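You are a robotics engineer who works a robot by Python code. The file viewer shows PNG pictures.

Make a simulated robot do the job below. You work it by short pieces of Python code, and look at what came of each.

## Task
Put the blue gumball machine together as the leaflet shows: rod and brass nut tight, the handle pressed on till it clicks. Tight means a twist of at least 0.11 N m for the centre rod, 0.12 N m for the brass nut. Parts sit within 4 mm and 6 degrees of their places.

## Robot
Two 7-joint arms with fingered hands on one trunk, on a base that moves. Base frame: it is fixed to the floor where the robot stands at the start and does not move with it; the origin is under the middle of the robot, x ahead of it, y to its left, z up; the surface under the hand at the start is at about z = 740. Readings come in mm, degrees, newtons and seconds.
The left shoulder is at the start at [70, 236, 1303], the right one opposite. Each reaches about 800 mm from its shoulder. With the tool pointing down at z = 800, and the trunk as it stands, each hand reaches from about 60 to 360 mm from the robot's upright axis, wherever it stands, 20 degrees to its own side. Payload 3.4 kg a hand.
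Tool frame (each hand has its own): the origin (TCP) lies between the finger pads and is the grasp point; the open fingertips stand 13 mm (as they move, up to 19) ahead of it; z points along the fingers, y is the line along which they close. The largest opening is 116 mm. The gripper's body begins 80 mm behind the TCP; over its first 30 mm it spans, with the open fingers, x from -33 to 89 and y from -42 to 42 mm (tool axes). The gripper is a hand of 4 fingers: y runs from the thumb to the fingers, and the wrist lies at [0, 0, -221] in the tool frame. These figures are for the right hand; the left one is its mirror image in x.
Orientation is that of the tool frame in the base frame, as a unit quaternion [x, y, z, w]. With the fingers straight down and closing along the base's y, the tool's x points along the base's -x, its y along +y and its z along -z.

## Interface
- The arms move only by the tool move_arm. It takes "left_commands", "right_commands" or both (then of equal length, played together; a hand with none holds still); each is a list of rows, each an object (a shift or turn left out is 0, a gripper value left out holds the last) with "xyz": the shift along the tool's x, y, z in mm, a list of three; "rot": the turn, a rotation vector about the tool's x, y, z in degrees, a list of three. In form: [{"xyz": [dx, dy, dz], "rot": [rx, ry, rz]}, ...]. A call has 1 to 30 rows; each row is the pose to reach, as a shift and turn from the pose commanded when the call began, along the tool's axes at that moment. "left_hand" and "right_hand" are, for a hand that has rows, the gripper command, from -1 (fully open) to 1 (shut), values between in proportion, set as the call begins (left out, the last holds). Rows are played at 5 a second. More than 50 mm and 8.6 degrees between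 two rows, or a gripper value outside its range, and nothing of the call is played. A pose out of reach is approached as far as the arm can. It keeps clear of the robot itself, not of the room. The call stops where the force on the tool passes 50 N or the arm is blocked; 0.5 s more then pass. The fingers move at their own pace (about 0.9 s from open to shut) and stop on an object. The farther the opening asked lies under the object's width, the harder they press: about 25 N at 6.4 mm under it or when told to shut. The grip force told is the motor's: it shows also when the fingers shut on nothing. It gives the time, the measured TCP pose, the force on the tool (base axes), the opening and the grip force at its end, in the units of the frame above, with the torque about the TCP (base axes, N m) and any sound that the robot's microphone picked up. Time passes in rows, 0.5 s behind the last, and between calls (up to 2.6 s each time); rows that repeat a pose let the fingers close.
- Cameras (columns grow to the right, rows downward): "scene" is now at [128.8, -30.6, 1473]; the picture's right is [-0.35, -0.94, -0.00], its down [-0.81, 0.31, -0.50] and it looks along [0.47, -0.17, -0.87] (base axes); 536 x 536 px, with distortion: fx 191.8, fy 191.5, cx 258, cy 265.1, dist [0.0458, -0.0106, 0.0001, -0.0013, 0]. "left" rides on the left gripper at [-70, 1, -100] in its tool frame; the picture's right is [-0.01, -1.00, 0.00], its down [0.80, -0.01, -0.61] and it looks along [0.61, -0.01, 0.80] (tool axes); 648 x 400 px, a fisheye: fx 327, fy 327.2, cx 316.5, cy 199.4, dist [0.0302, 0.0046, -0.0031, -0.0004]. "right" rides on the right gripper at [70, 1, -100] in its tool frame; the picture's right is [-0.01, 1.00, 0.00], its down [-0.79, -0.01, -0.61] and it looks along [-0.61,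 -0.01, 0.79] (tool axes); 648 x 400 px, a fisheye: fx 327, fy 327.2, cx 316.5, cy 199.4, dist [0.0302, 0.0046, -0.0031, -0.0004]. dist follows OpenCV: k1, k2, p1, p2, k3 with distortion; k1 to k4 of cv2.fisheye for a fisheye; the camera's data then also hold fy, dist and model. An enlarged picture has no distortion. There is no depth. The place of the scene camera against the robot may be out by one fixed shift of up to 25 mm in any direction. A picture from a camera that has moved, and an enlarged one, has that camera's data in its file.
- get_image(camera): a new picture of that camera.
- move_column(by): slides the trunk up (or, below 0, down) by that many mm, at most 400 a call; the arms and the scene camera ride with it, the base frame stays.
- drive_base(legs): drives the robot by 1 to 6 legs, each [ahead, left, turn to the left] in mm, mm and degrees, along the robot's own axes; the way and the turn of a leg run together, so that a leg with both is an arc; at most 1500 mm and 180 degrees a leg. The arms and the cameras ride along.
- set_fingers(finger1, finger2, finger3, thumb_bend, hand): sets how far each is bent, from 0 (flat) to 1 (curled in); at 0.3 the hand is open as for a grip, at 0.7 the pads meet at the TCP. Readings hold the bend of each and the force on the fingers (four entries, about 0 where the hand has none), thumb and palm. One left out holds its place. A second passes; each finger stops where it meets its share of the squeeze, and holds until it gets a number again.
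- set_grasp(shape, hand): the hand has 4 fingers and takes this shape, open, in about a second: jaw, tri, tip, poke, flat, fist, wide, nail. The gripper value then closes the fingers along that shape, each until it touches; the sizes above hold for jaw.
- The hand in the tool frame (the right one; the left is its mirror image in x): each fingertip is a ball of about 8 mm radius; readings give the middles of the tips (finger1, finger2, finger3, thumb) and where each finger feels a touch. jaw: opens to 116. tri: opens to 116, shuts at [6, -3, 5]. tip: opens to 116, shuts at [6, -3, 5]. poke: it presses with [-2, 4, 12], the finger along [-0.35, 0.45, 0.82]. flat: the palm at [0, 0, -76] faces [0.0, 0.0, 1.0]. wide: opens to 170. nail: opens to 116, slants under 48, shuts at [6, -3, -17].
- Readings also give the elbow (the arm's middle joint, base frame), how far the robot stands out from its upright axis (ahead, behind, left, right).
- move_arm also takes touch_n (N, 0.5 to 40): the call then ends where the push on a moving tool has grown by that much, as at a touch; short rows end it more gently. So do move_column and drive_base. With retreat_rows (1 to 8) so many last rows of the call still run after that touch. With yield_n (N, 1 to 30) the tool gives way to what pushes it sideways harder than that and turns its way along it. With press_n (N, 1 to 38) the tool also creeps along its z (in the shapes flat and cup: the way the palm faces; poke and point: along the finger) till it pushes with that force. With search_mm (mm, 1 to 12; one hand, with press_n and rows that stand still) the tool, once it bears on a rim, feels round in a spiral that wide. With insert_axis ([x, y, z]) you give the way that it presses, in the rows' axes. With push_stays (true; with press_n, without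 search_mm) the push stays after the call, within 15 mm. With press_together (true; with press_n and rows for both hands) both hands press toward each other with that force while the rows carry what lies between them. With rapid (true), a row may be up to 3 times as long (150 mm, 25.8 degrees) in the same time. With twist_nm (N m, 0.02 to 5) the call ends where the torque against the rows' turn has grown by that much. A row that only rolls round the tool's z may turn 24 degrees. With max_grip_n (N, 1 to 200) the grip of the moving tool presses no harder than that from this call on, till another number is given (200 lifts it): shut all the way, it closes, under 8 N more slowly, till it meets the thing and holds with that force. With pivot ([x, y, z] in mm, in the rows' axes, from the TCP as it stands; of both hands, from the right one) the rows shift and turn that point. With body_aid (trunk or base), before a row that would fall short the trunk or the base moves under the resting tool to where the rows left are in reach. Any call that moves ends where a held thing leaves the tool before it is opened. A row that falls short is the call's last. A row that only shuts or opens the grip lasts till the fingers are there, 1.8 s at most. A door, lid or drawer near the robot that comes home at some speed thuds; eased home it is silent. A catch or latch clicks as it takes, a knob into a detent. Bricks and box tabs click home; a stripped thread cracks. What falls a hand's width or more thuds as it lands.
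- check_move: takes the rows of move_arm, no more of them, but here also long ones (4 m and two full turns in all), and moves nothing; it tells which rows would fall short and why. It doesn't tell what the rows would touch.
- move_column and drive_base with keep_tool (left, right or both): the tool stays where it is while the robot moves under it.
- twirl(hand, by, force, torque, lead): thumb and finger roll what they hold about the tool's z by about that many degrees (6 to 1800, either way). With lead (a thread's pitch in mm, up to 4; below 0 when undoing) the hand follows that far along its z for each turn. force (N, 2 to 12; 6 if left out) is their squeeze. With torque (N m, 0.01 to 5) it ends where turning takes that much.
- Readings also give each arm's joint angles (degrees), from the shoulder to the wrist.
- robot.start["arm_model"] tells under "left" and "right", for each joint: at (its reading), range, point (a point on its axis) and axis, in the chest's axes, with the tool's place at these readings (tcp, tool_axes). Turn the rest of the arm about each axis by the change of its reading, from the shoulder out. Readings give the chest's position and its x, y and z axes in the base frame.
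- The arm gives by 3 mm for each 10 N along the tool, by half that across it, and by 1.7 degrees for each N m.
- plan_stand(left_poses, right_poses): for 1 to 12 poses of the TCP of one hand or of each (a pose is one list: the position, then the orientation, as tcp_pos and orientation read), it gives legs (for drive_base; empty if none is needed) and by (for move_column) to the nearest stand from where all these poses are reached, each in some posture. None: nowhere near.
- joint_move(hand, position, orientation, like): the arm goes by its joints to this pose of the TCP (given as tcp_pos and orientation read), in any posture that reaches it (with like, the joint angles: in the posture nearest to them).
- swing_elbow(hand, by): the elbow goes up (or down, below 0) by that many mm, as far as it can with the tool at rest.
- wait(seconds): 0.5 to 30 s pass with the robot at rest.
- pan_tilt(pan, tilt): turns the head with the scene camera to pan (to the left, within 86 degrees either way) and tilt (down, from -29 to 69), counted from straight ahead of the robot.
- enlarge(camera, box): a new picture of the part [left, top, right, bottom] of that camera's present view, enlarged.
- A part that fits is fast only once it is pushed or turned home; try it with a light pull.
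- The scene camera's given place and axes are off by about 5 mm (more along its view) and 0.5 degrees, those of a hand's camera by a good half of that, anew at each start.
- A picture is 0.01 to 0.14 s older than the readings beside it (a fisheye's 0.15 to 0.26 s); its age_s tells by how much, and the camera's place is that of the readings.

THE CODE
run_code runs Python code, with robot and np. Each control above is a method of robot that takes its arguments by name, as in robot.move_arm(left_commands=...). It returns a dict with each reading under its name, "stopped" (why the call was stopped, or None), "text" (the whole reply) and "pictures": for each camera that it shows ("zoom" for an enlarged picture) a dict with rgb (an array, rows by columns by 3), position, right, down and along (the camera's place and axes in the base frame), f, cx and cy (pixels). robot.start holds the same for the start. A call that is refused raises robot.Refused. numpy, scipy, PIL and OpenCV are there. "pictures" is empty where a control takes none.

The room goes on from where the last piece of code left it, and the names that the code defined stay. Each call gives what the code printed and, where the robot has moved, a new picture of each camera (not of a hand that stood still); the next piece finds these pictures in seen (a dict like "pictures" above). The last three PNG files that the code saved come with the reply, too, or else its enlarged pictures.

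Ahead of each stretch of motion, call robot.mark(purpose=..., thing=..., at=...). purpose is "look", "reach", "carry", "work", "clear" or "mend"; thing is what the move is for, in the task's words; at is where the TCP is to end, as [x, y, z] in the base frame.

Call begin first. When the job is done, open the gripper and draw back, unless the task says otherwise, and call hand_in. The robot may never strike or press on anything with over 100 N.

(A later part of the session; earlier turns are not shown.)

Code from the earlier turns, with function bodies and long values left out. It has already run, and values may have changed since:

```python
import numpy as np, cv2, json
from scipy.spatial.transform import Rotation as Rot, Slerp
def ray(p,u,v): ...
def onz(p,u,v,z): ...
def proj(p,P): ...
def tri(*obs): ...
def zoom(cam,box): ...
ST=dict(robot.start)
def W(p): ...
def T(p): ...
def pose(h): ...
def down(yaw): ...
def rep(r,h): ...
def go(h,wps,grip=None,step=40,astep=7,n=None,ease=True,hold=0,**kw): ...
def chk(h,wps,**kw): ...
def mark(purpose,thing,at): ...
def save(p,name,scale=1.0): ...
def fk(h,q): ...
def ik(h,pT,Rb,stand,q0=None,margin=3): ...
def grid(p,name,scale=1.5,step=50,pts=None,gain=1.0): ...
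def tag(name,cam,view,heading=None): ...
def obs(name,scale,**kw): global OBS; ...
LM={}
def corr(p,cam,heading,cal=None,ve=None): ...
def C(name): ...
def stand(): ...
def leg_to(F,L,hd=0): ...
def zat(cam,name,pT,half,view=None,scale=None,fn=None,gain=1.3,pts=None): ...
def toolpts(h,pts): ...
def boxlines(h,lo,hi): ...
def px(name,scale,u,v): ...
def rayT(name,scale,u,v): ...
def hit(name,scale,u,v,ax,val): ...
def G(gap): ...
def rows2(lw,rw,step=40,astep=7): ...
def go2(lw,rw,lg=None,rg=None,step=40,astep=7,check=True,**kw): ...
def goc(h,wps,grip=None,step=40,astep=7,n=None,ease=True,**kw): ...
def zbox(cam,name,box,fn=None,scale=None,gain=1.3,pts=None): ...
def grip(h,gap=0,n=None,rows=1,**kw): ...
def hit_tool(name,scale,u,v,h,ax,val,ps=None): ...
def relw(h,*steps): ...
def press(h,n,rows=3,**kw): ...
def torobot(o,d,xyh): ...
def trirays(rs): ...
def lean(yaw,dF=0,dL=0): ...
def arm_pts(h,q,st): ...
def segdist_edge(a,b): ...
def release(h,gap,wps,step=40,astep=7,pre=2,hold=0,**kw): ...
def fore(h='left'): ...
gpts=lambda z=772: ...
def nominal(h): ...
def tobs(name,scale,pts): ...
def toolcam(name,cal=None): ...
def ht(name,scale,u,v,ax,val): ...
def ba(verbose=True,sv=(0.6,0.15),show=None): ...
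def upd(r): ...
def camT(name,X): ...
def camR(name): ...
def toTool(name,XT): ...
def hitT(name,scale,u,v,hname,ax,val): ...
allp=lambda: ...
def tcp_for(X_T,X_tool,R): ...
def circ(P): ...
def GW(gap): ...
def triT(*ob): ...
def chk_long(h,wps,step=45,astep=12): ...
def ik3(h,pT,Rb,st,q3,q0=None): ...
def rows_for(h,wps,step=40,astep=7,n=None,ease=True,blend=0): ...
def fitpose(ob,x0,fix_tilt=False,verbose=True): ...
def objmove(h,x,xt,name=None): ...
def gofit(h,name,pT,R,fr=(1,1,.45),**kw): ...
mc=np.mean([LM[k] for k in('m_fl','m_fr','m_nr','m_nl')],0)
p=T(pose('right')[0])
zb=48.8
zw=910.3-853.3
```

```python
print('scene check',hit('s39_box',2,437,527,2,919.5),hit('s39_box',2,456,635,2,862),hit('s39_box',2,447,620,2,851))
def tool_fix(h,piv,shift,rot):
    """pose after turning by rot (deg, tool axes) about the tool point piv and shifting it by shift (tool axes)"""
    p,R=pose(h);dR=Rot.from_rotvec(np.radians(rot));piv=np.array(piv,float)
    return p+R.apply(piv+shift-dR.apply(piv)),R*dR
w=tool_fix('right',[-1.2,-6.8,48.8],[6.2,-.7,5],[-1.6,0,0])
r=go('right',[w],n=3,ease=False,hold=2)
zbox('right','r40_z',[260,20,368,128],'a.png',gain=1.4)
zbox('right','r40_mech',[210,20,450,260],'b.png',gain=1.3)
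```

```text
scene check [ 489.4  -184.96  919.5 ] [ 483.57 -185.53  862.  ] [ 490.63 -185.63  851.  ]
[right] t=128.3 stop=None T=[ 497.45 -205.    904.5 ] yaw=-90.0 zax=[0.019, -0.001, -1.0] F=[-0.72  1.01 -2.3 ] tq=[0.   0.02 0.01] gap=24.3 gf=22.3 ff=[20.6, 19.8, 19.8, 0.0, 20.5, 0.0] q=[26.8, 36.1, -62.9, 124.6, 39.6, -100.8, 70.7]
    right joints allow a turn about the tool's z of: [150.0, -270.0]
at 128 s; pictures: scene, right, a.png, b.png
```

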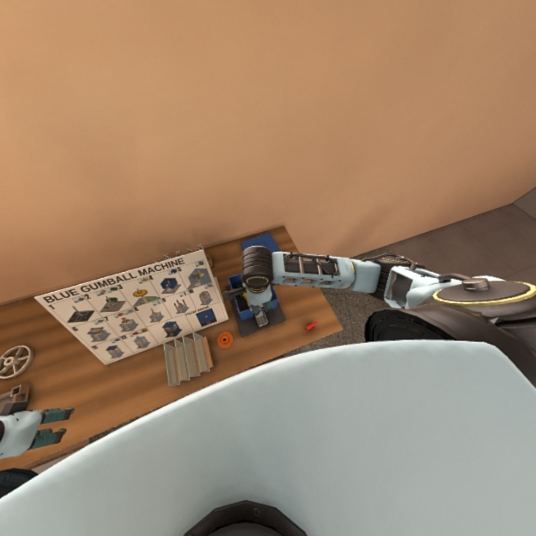

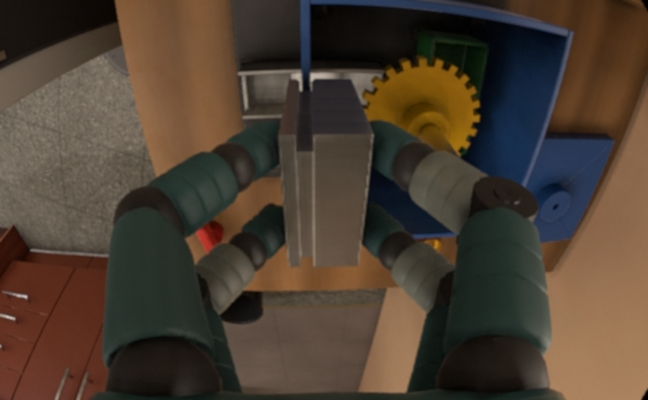

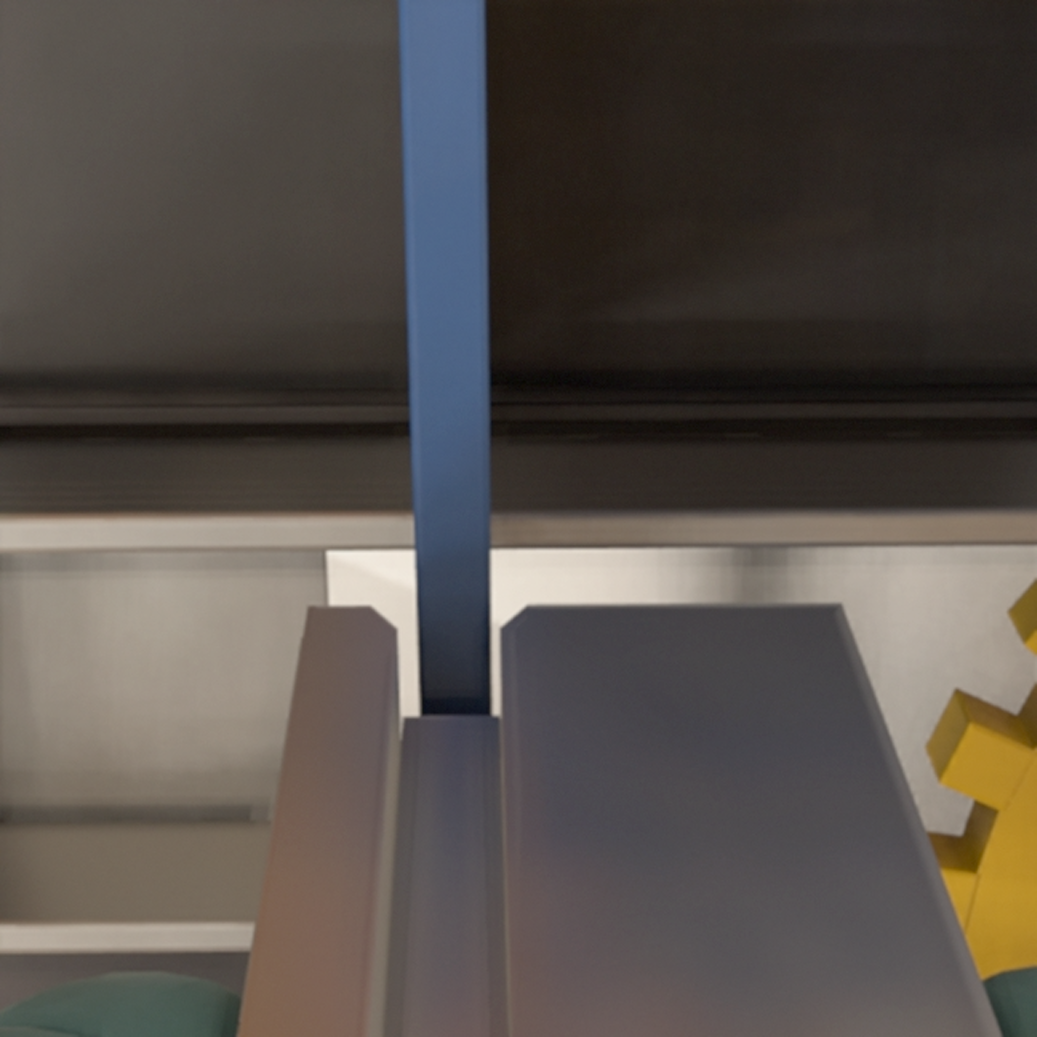

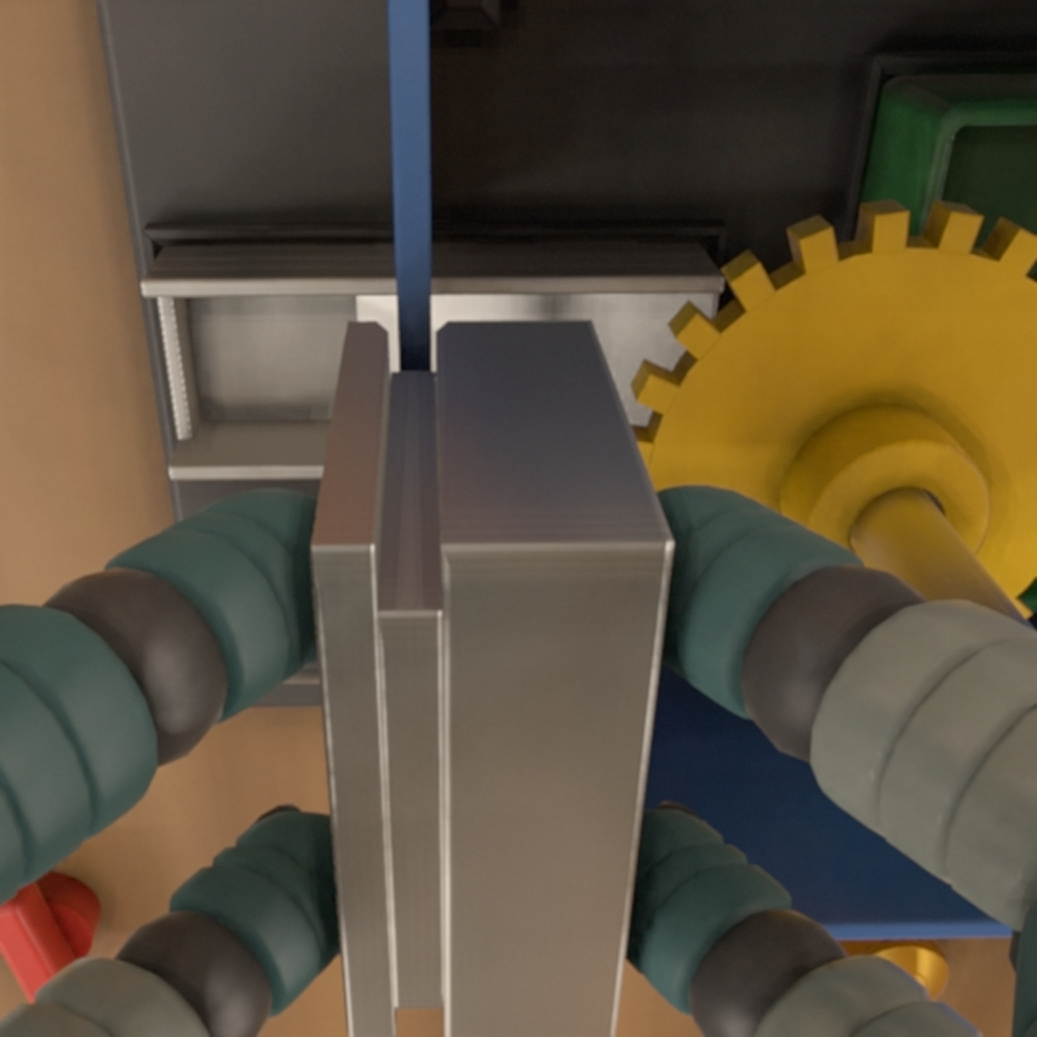

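```python
print('before: top end',ht('r39_z',1.6,443,694,2,57),'foot',ht('r39_z',1.6,445,716,2,59.5),'core',ht('r39_z',1.6,455,895,2,48.8))
print('now: top end',ht('r40_z',1.6,455,698,2,51.5),'core',ht('r40_z',1.6,450,717,2,48.8))
zat('scene','s40_box',[490,-195,870],22,fn='c.png',gain=1.5)
```

```text
before: top end [31.13 -7.52 57.  ] foot [29.26 -7.52 59.5 ] core [22.33 -6.84 48.8 ]
now: top end [22.39 -6.65 51.5 ] core [22.25 -6.86 48.8 ]
at 128 s; pictures: c.png
```

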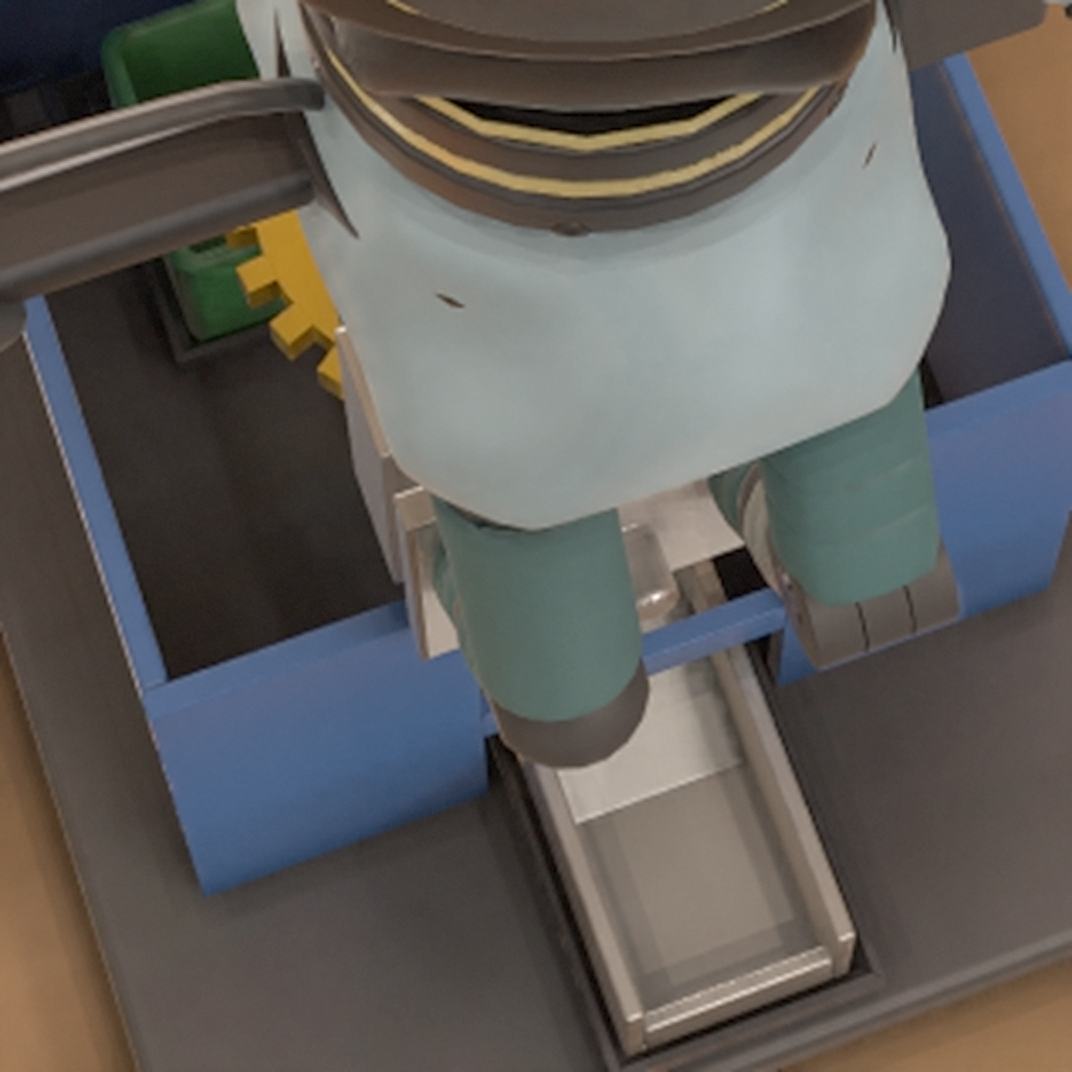

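```python
print(ht('r39_mech',1.6,400,227,2,910.3-780.5),ht('r40_mech',1.6,400,294,2,904.8-780.5))
zbox('right','r40_c',[290,0,600,60],'a.png',gain=1.4)
```

```text
[ 20.11 -11.11 129.8 ] [ 10.53 -11.22 124.3 ]
at 128 s; pictures: a.png
```

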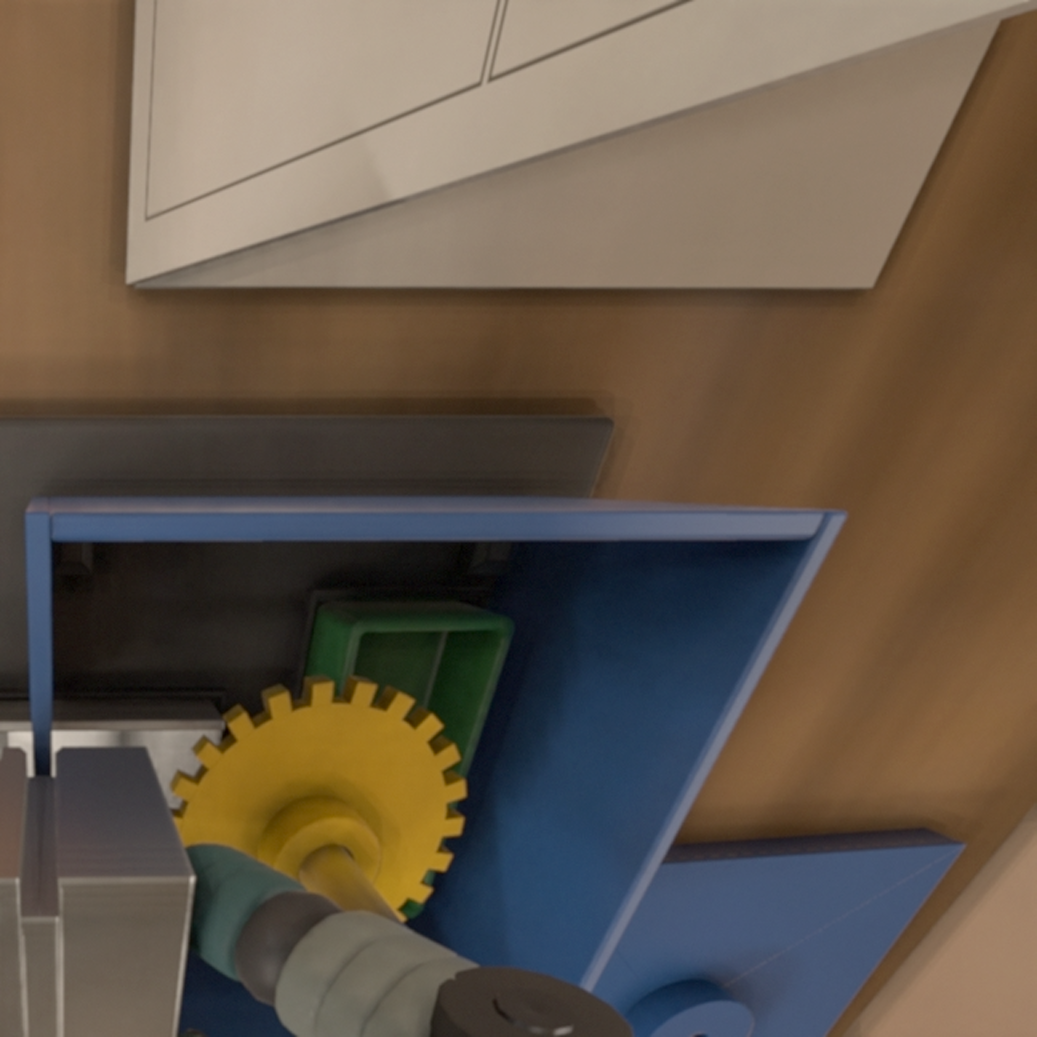

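```python
w=tool_fix('right',[0,0,0],[-2.6,.2,1.5],[0,0,0])
r=go('right',[w],n=2,ease=False,hold=2)
zbox('right','r41_z',[260,20,368,128],'a.png',gain=1.6)
```

```text
[right] t=129.5 stop=None T=[ 495.53 -205.32  904.3 ] yaw=-90.0 zax=[0.018, -0.002, -1.0] F=[ 0.36  0.46 -2.1 ] tq=[ 0.01 -0.04 -0.01] gap=24.5 gf=22.6 ff=[21.4, 20.9, 21.3, 0.0, 21.0, 0.1] q=[26.6, 36.4, -62.8, 124.7, 39.6, -100.6, 70.6]
    right joints allow a turn about the tool's z of: [150.0, -280.0]
at 129 s; pictures: scene, a.png
```

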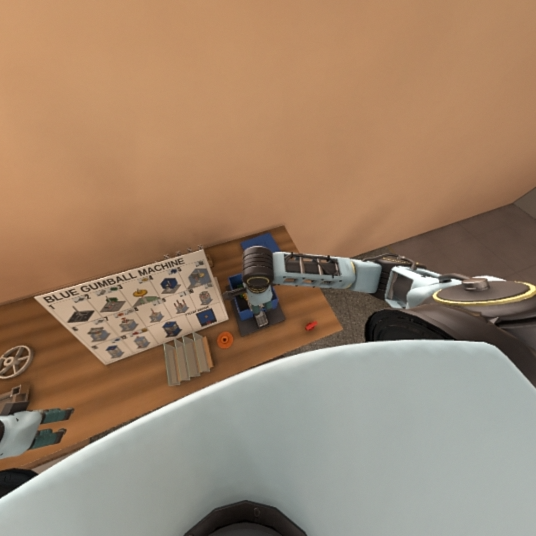

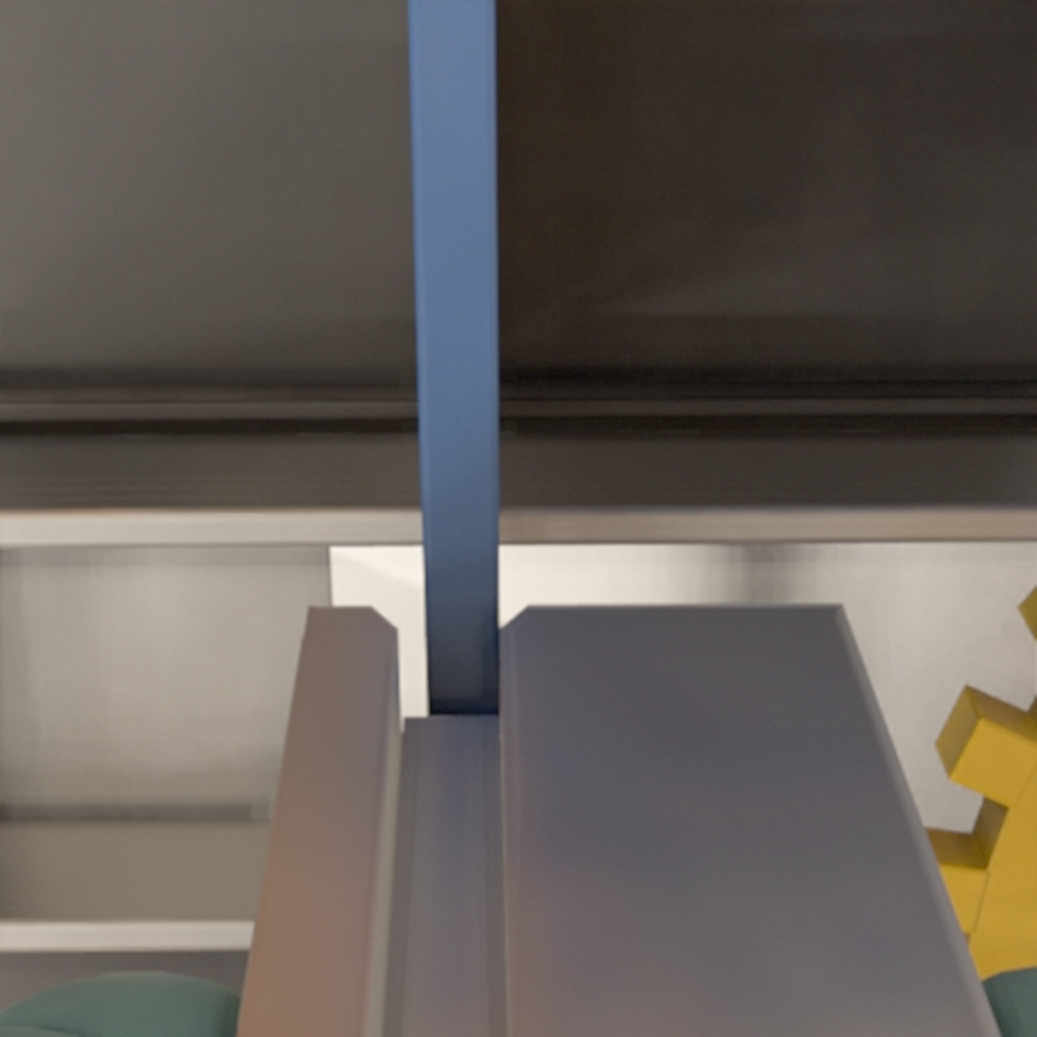

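```python
p0=T(pose('right')[0])
r=go('right',relw('right',([.6,-2.0,-1],0),([.6,-2.0,-63],0)),step=3.5,ease=False,touch_n=7);print(T(pose('right')[0])-p0)
zbox('right','r42_mech',[210,20,450,260],'b.png',gain=1.3)
```

```text
[right] t=134.2 stop=stopped in row 19 (right hand): the force on the tool changed by as much as was asked; the commanded pose now lies on the row's line, as far along as the tool got T=[ 497.21 -207.14  843.9 ] yaw=-90.0 zax=[0.016, 0.001, -1.0] F=[-1.44 -0.99 -0.9 ] tq=[-0.    0.06 -0.02] gap=24.5 gf=22.3 ff=[21.8, 20.7, 22.2, 0.0, 21.3, 0.0] q=[24.2, 36.2, -66.8, 116.2, 35.3, -91.0, 67.9]
    right joints allow a turn about the tool's z of: [150.0, -280.0] | stopped in row 19 (right hand): the force on the tool changed by as much as was asked; the commanded pose now lies on the row's line, as far along as the tool got
[  1.67  -1.82 -60.4 ]
at 134 s; pictures: scene, right, b.png
```

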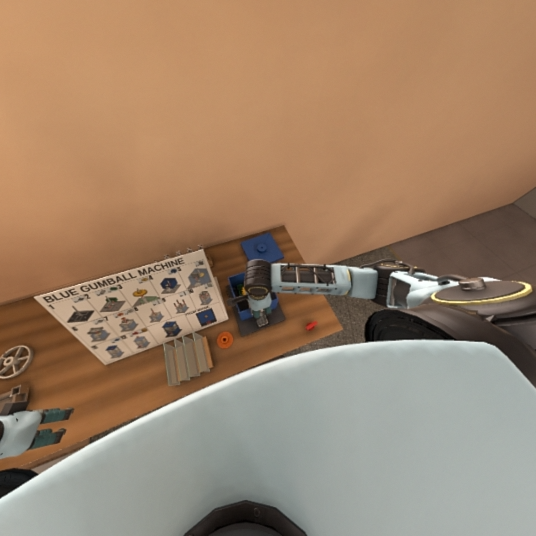

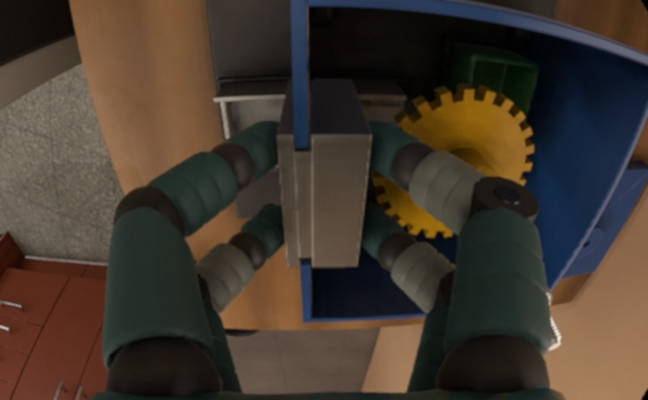

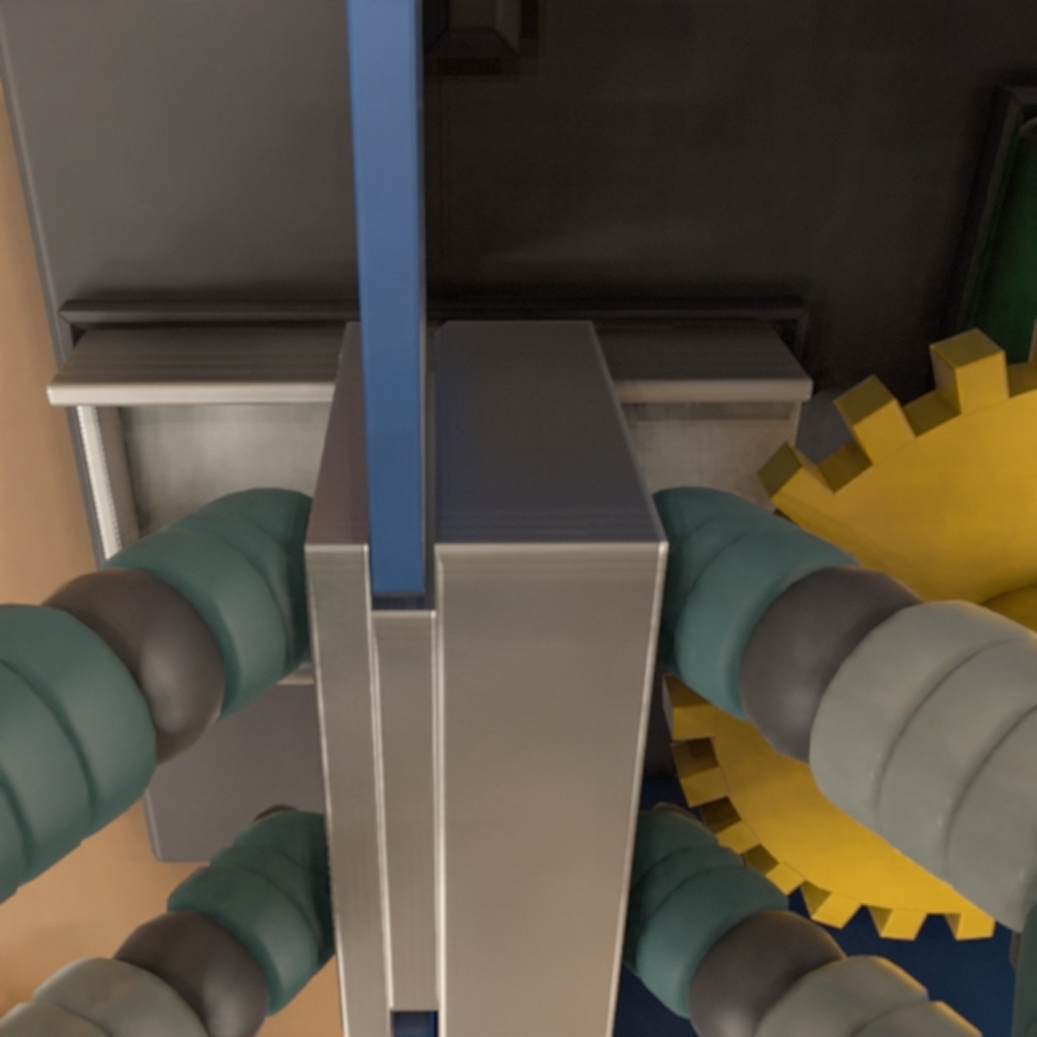

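```python
import inspect
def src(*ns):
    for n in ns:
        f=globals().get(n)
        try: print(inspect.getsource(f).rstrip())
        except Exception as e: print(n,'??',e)
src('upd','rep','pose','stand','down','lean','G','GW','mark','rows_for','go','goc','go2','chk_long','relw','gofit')
```

```text
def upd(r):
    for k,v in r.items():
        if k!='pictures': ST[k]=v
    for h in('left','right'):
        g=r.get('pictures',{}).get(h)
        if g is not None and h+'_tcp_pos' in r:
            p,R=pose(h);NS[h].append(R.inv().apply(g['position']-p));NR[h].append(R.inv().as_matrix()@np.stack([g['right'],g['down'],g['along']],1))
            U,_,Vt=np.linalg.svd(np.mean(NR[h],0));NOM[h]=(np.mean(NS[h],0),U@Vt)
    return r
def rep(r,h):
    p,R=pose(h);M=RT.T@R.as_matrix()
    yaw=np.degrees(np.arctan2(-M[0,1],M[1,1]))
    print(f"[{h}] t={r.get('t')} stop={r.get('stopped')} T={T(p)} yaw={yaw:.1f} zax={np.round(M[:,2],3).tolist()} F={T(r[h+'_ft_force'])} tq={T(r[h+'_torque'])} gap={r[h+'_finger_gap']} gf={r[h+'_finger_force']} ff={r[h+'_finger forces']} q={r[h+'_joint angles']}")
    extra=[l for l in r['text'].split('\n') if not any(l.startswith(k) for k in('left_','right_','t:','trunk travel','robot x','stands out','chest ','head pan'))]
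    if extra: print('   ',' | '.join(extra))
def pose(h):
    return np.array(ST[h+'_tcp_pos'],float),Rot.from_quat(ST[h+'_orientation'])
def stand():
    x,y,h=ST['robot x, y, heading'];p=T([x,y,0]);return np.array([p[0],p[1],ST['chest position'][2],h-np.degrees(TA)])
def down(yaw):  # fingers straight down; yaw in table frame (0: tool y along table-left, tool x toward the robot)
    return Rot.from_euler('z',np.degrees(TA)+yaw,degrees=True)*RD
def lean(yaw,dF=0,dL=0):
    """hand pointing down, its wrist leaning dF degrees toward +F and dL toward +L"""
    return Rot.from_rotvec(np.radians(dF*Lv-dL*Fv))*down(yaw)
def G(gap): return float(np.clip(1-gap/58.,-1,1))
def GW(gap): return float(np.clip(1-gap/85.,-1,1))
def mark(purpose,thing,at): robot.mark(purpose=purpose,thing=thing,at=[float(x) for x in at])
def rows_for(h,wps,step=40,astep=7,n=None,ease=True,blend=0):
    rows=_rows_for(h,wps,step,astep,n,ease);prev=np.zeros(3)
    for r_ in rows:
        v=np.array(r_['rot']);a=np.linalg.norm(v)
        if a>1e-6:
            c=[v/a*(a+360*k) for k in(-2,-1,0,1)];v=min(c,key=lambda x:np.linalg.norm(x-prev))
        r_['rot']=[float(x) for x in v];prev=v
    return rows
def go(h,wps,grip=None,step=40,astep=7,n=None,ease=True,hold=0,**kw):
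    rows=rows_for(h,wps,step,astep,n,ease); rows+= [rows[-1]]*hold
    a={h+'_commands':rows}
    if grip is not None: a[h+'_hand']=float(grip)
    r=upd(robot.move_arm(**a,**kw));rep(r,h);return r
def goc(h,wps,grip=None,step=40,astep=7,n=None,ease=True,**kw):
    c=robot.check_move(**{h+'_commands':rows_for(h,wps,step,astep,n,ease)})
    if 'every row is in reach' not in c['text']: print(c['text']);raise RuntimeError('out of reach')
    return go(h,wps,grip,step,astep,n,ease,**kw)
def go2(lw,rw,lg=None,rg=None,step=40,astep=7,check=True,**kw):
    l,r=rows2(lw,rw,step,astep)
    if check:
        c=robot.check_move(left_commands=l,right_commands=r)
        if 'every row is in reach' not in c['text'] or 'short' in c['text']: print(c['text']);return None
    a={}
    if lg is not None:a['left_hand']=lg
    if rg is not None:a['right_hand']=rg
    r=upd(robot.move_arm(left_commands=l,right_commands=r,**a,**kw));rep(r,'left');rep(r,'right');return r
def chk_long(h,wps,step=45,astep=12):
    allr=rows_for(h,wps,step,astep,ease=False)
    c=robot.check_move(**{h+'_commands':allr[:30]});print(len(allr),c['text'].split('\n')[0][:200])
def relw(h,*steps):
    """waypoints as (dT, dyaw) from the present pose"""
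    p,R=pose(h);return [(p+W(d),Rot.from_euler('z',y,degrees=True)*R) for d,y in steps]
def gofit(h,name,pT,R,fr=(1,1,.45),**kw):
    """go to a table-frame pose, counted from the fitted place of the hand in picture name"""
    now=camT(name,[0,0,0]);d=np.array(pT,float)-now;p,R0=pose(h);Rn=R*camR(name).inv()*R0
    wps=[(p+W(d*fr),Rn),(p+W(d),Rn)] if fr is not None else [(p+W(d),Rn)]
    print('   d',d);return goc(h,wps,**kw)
at 134 s; pictures: none, as the robot has not moved
```

```python
p=robot.get_image(camera='scene')['pictures']['scene']
grid(p,'/tmp/a.png',2)
zat('scene','s43_leaf',(590,115,880),60,fn='/tmp/b.png')
p=robot.get_image(camera='left')['pictures']['left']
grid(p,'/tmp/c.png',1.6)
print(stand(),T(pose('left')[0]),ST['left_joint angles'],ST['right_joint angles'])
```

```text
[ 180.19 -110.06 1293.5     0.1 ] [381.91 315.69 912.1 ] [39.8, 115.9, -91.2, 134.9, -112.6, 42.4, 98.9] [24.2, 36.2, -66.8, 116.2, 35.3, -91.0, 67.9]
at 134 s; pictures: a.png, b.png, c.png
```

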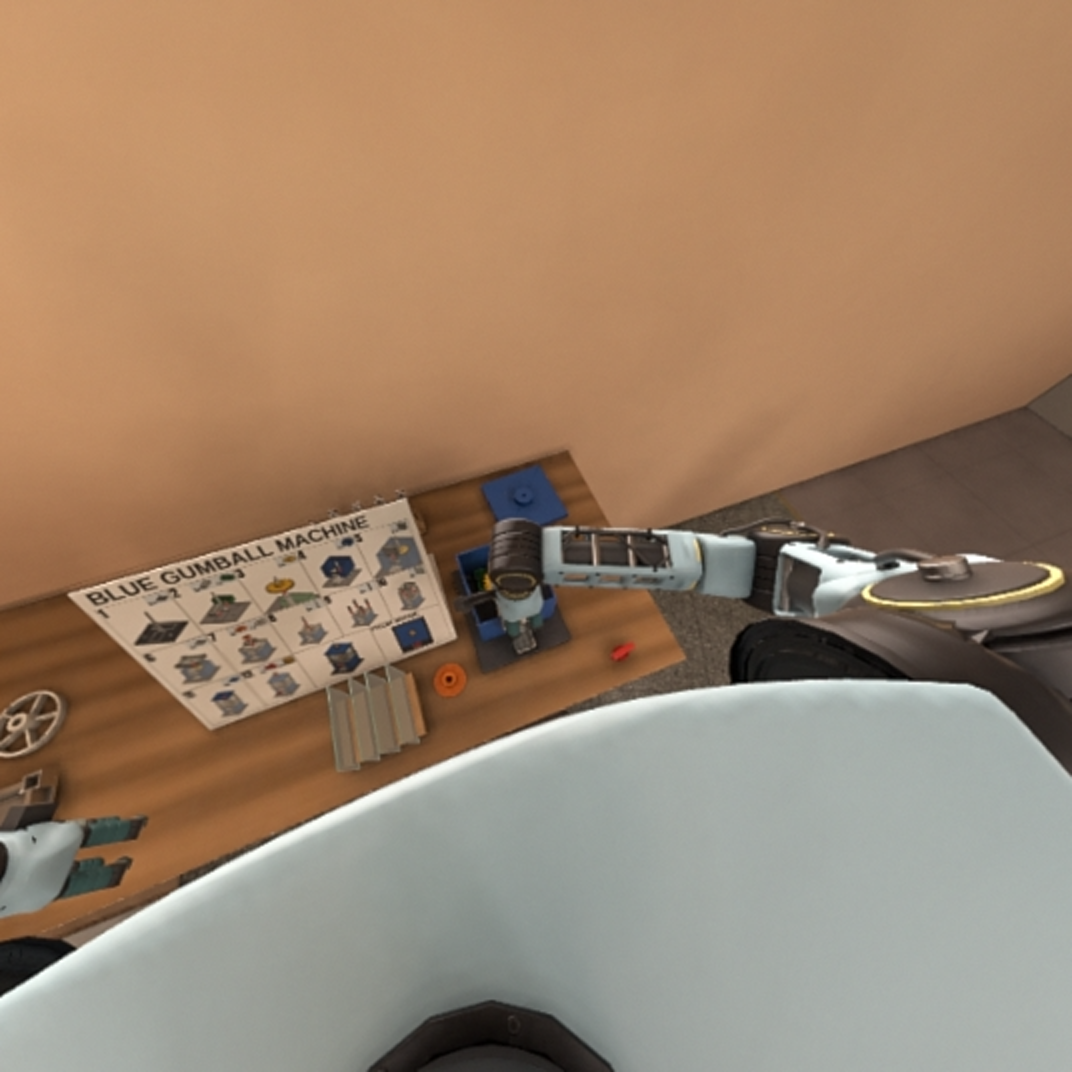

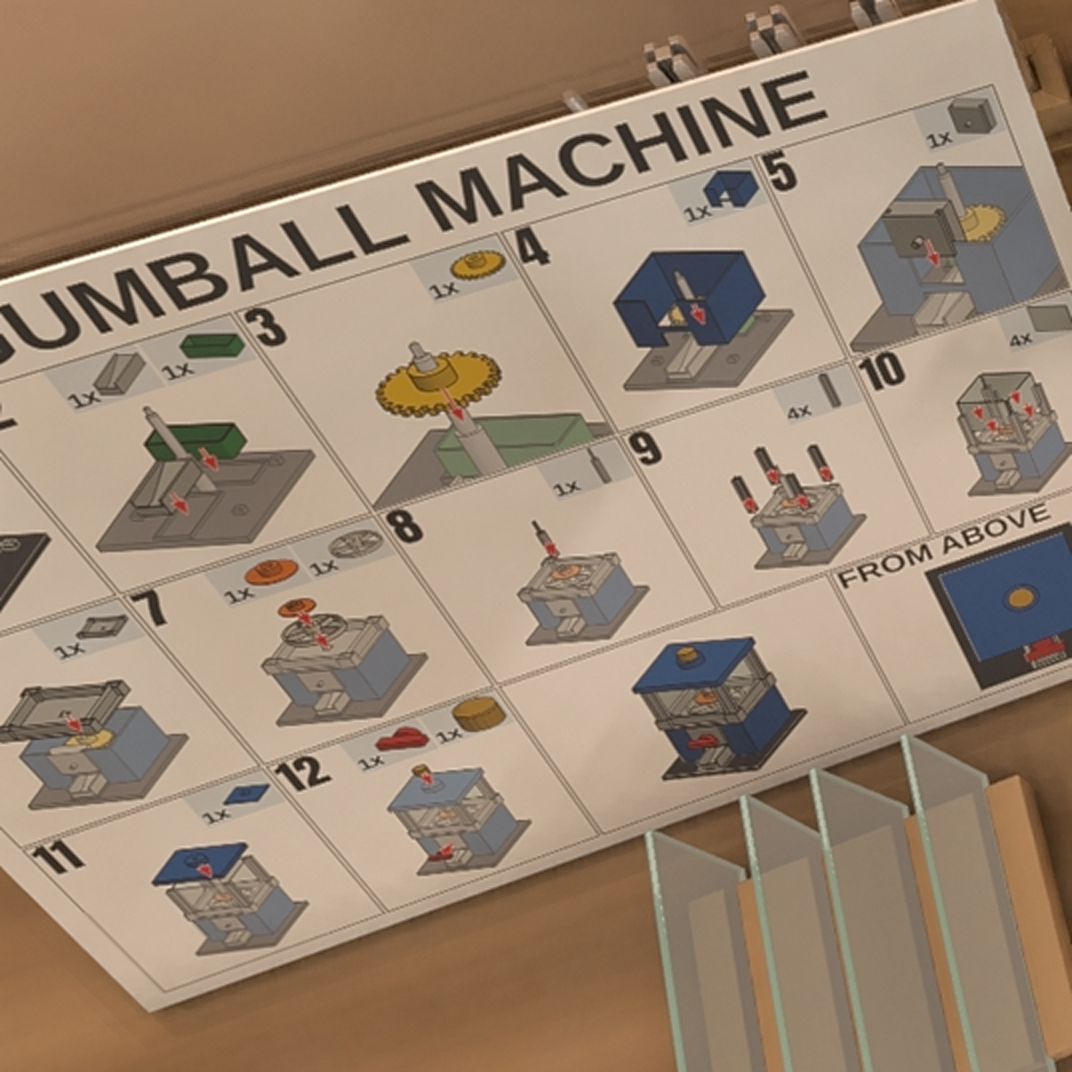

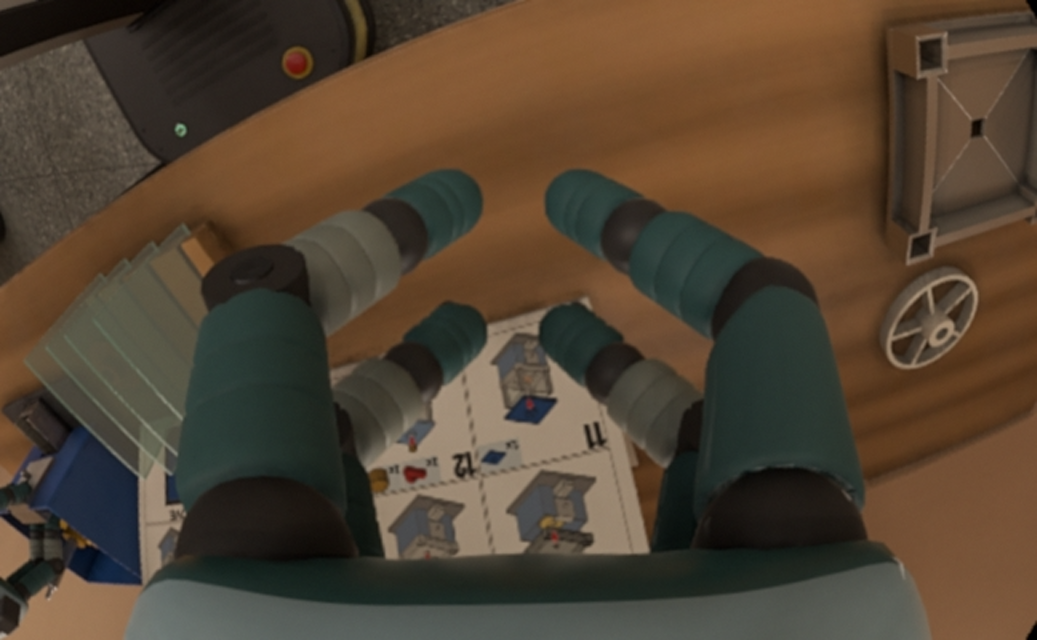

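```python
p,R=pose('right');pt=T(p)
wps=[(W([pt[0]-1,pt[1],900]),R),(W([pt[0]-12,pt[1]-10,950]),R),(W([pt[0]-45,pt[1]-70,985]),down(-70))]
mark('clear','coin unit',wps[-1][0])
rows=[{'xyz':[0,0,0]}]*2+rows_for('right',wps,35,7)
print(robot.check_move(right_commands=rows)['text'][:200])
r=upd(robot.move_arm(right_commands=rows,right_hand=GW(40)));rep(r,'right')
zat('scene','s43_box',(540,-210,830),42,fn='/tmp/a.png')
zbox('left','l43_hop',[500,0,648,170],fn='/tmp/b.png')
```

```text
right hand would fall short: row 8, 9 (row 8: joint 4 at its end (1 is at the shoulder); short by 6.0 mm and 1.0 degrees; the last pose is in reach with the trunk moved by 50.0 mm; with body_aid the r
[right] t=137.1 stop=None T=[ 460.89 -265.95  977.8 ] yaw=-74.3 zax=[0.011, -0.005, -1.0] F=[-0.85 -0.01 -0.5 ] tq=[-0.01 -0.04 -0.02] gap=40.8 gf=0.2 ff=[0.0, 0.0, 0.1, 0.1, 0.0, 0.0] q=[31.9, 54.1, -58.2, 143.9, 55.5, -103.0, 60.7]
    right hand out of reach, approached as far as the arm can: row 8 (row 8: joint 4 at its end (1 is at the shoulder); short by 4.0 mm and 1.0 degrees) | right joints allow a turn about the tool's z of: [120.0, -240.0]
at 137 s; pictures: scene, right, a.png, b.png
```

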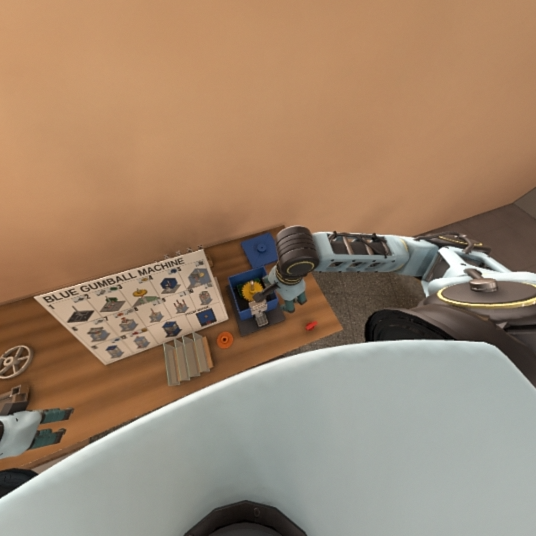

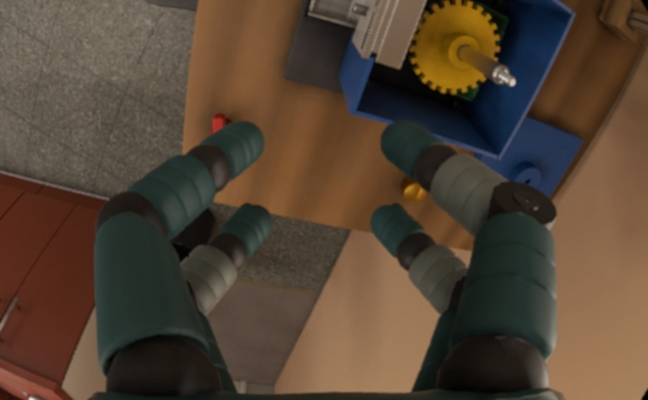

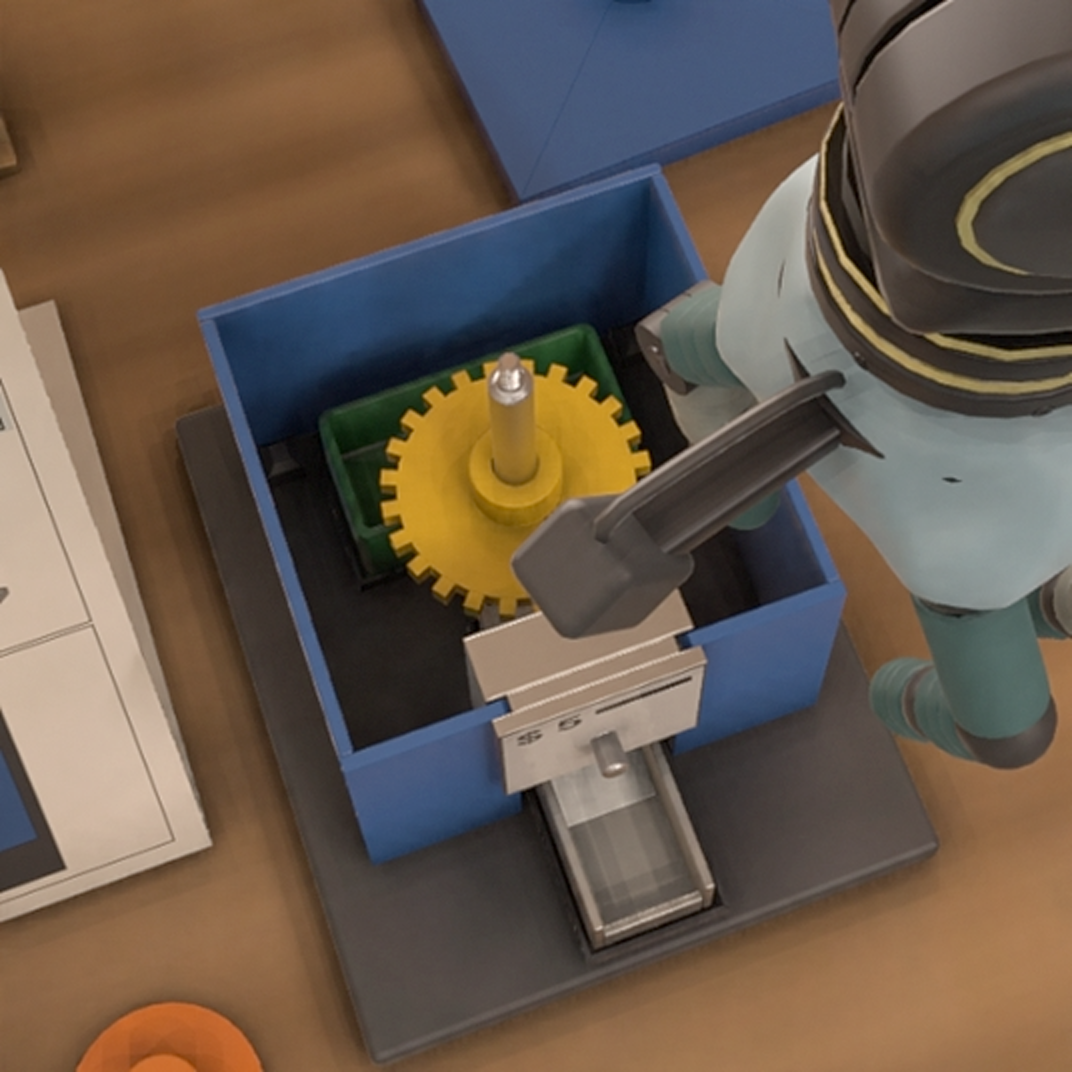

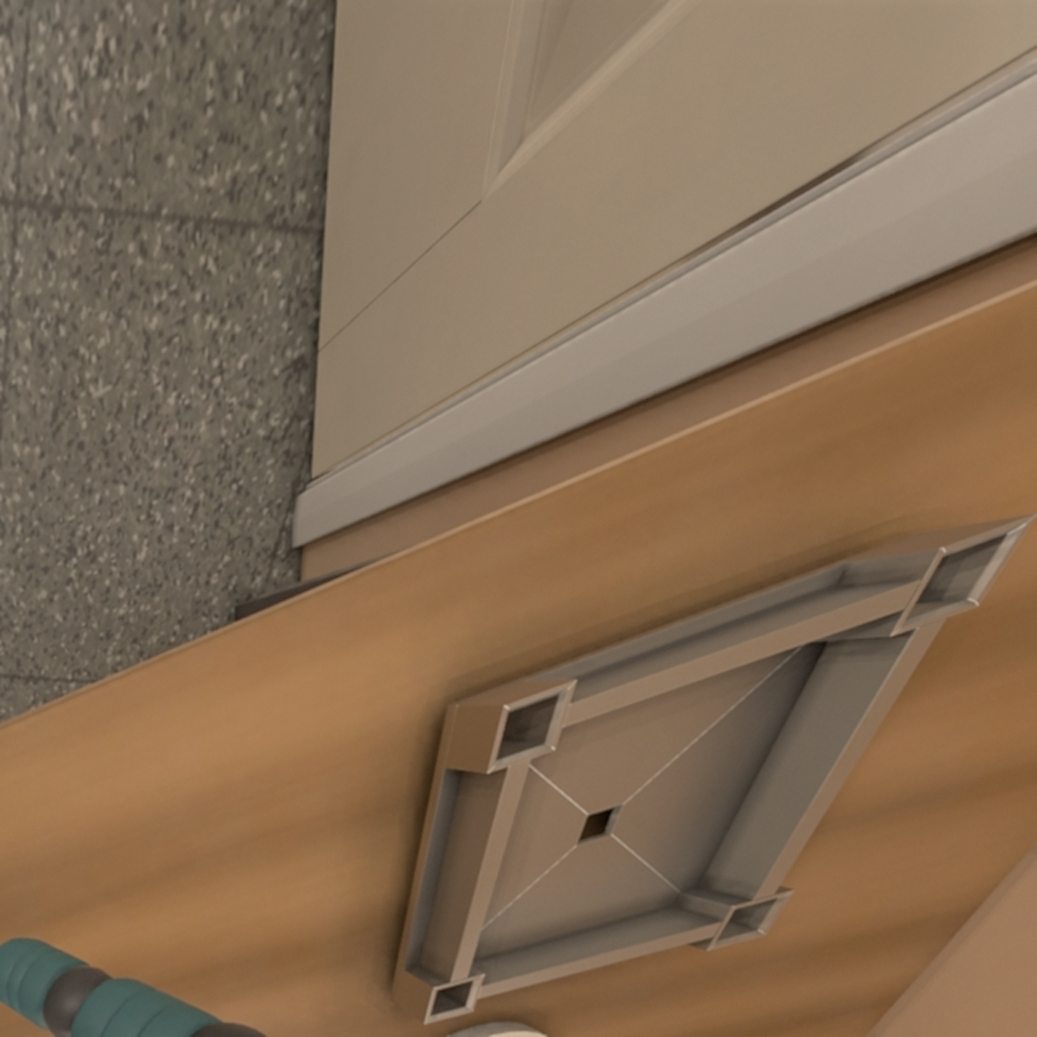

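```python
zbox('scene','s43_l6',[80,312,116,348],fn='/tmp/a.png')
zbox('left','l43_hop',[545,0,648,103],fn='/tmp/b.png')
zbox('left','l43_hop2',[540,60,648,168],fn='/tmp/c.png')
```

```text
at 137 s; pictures: a.png, b.png, c.png
```

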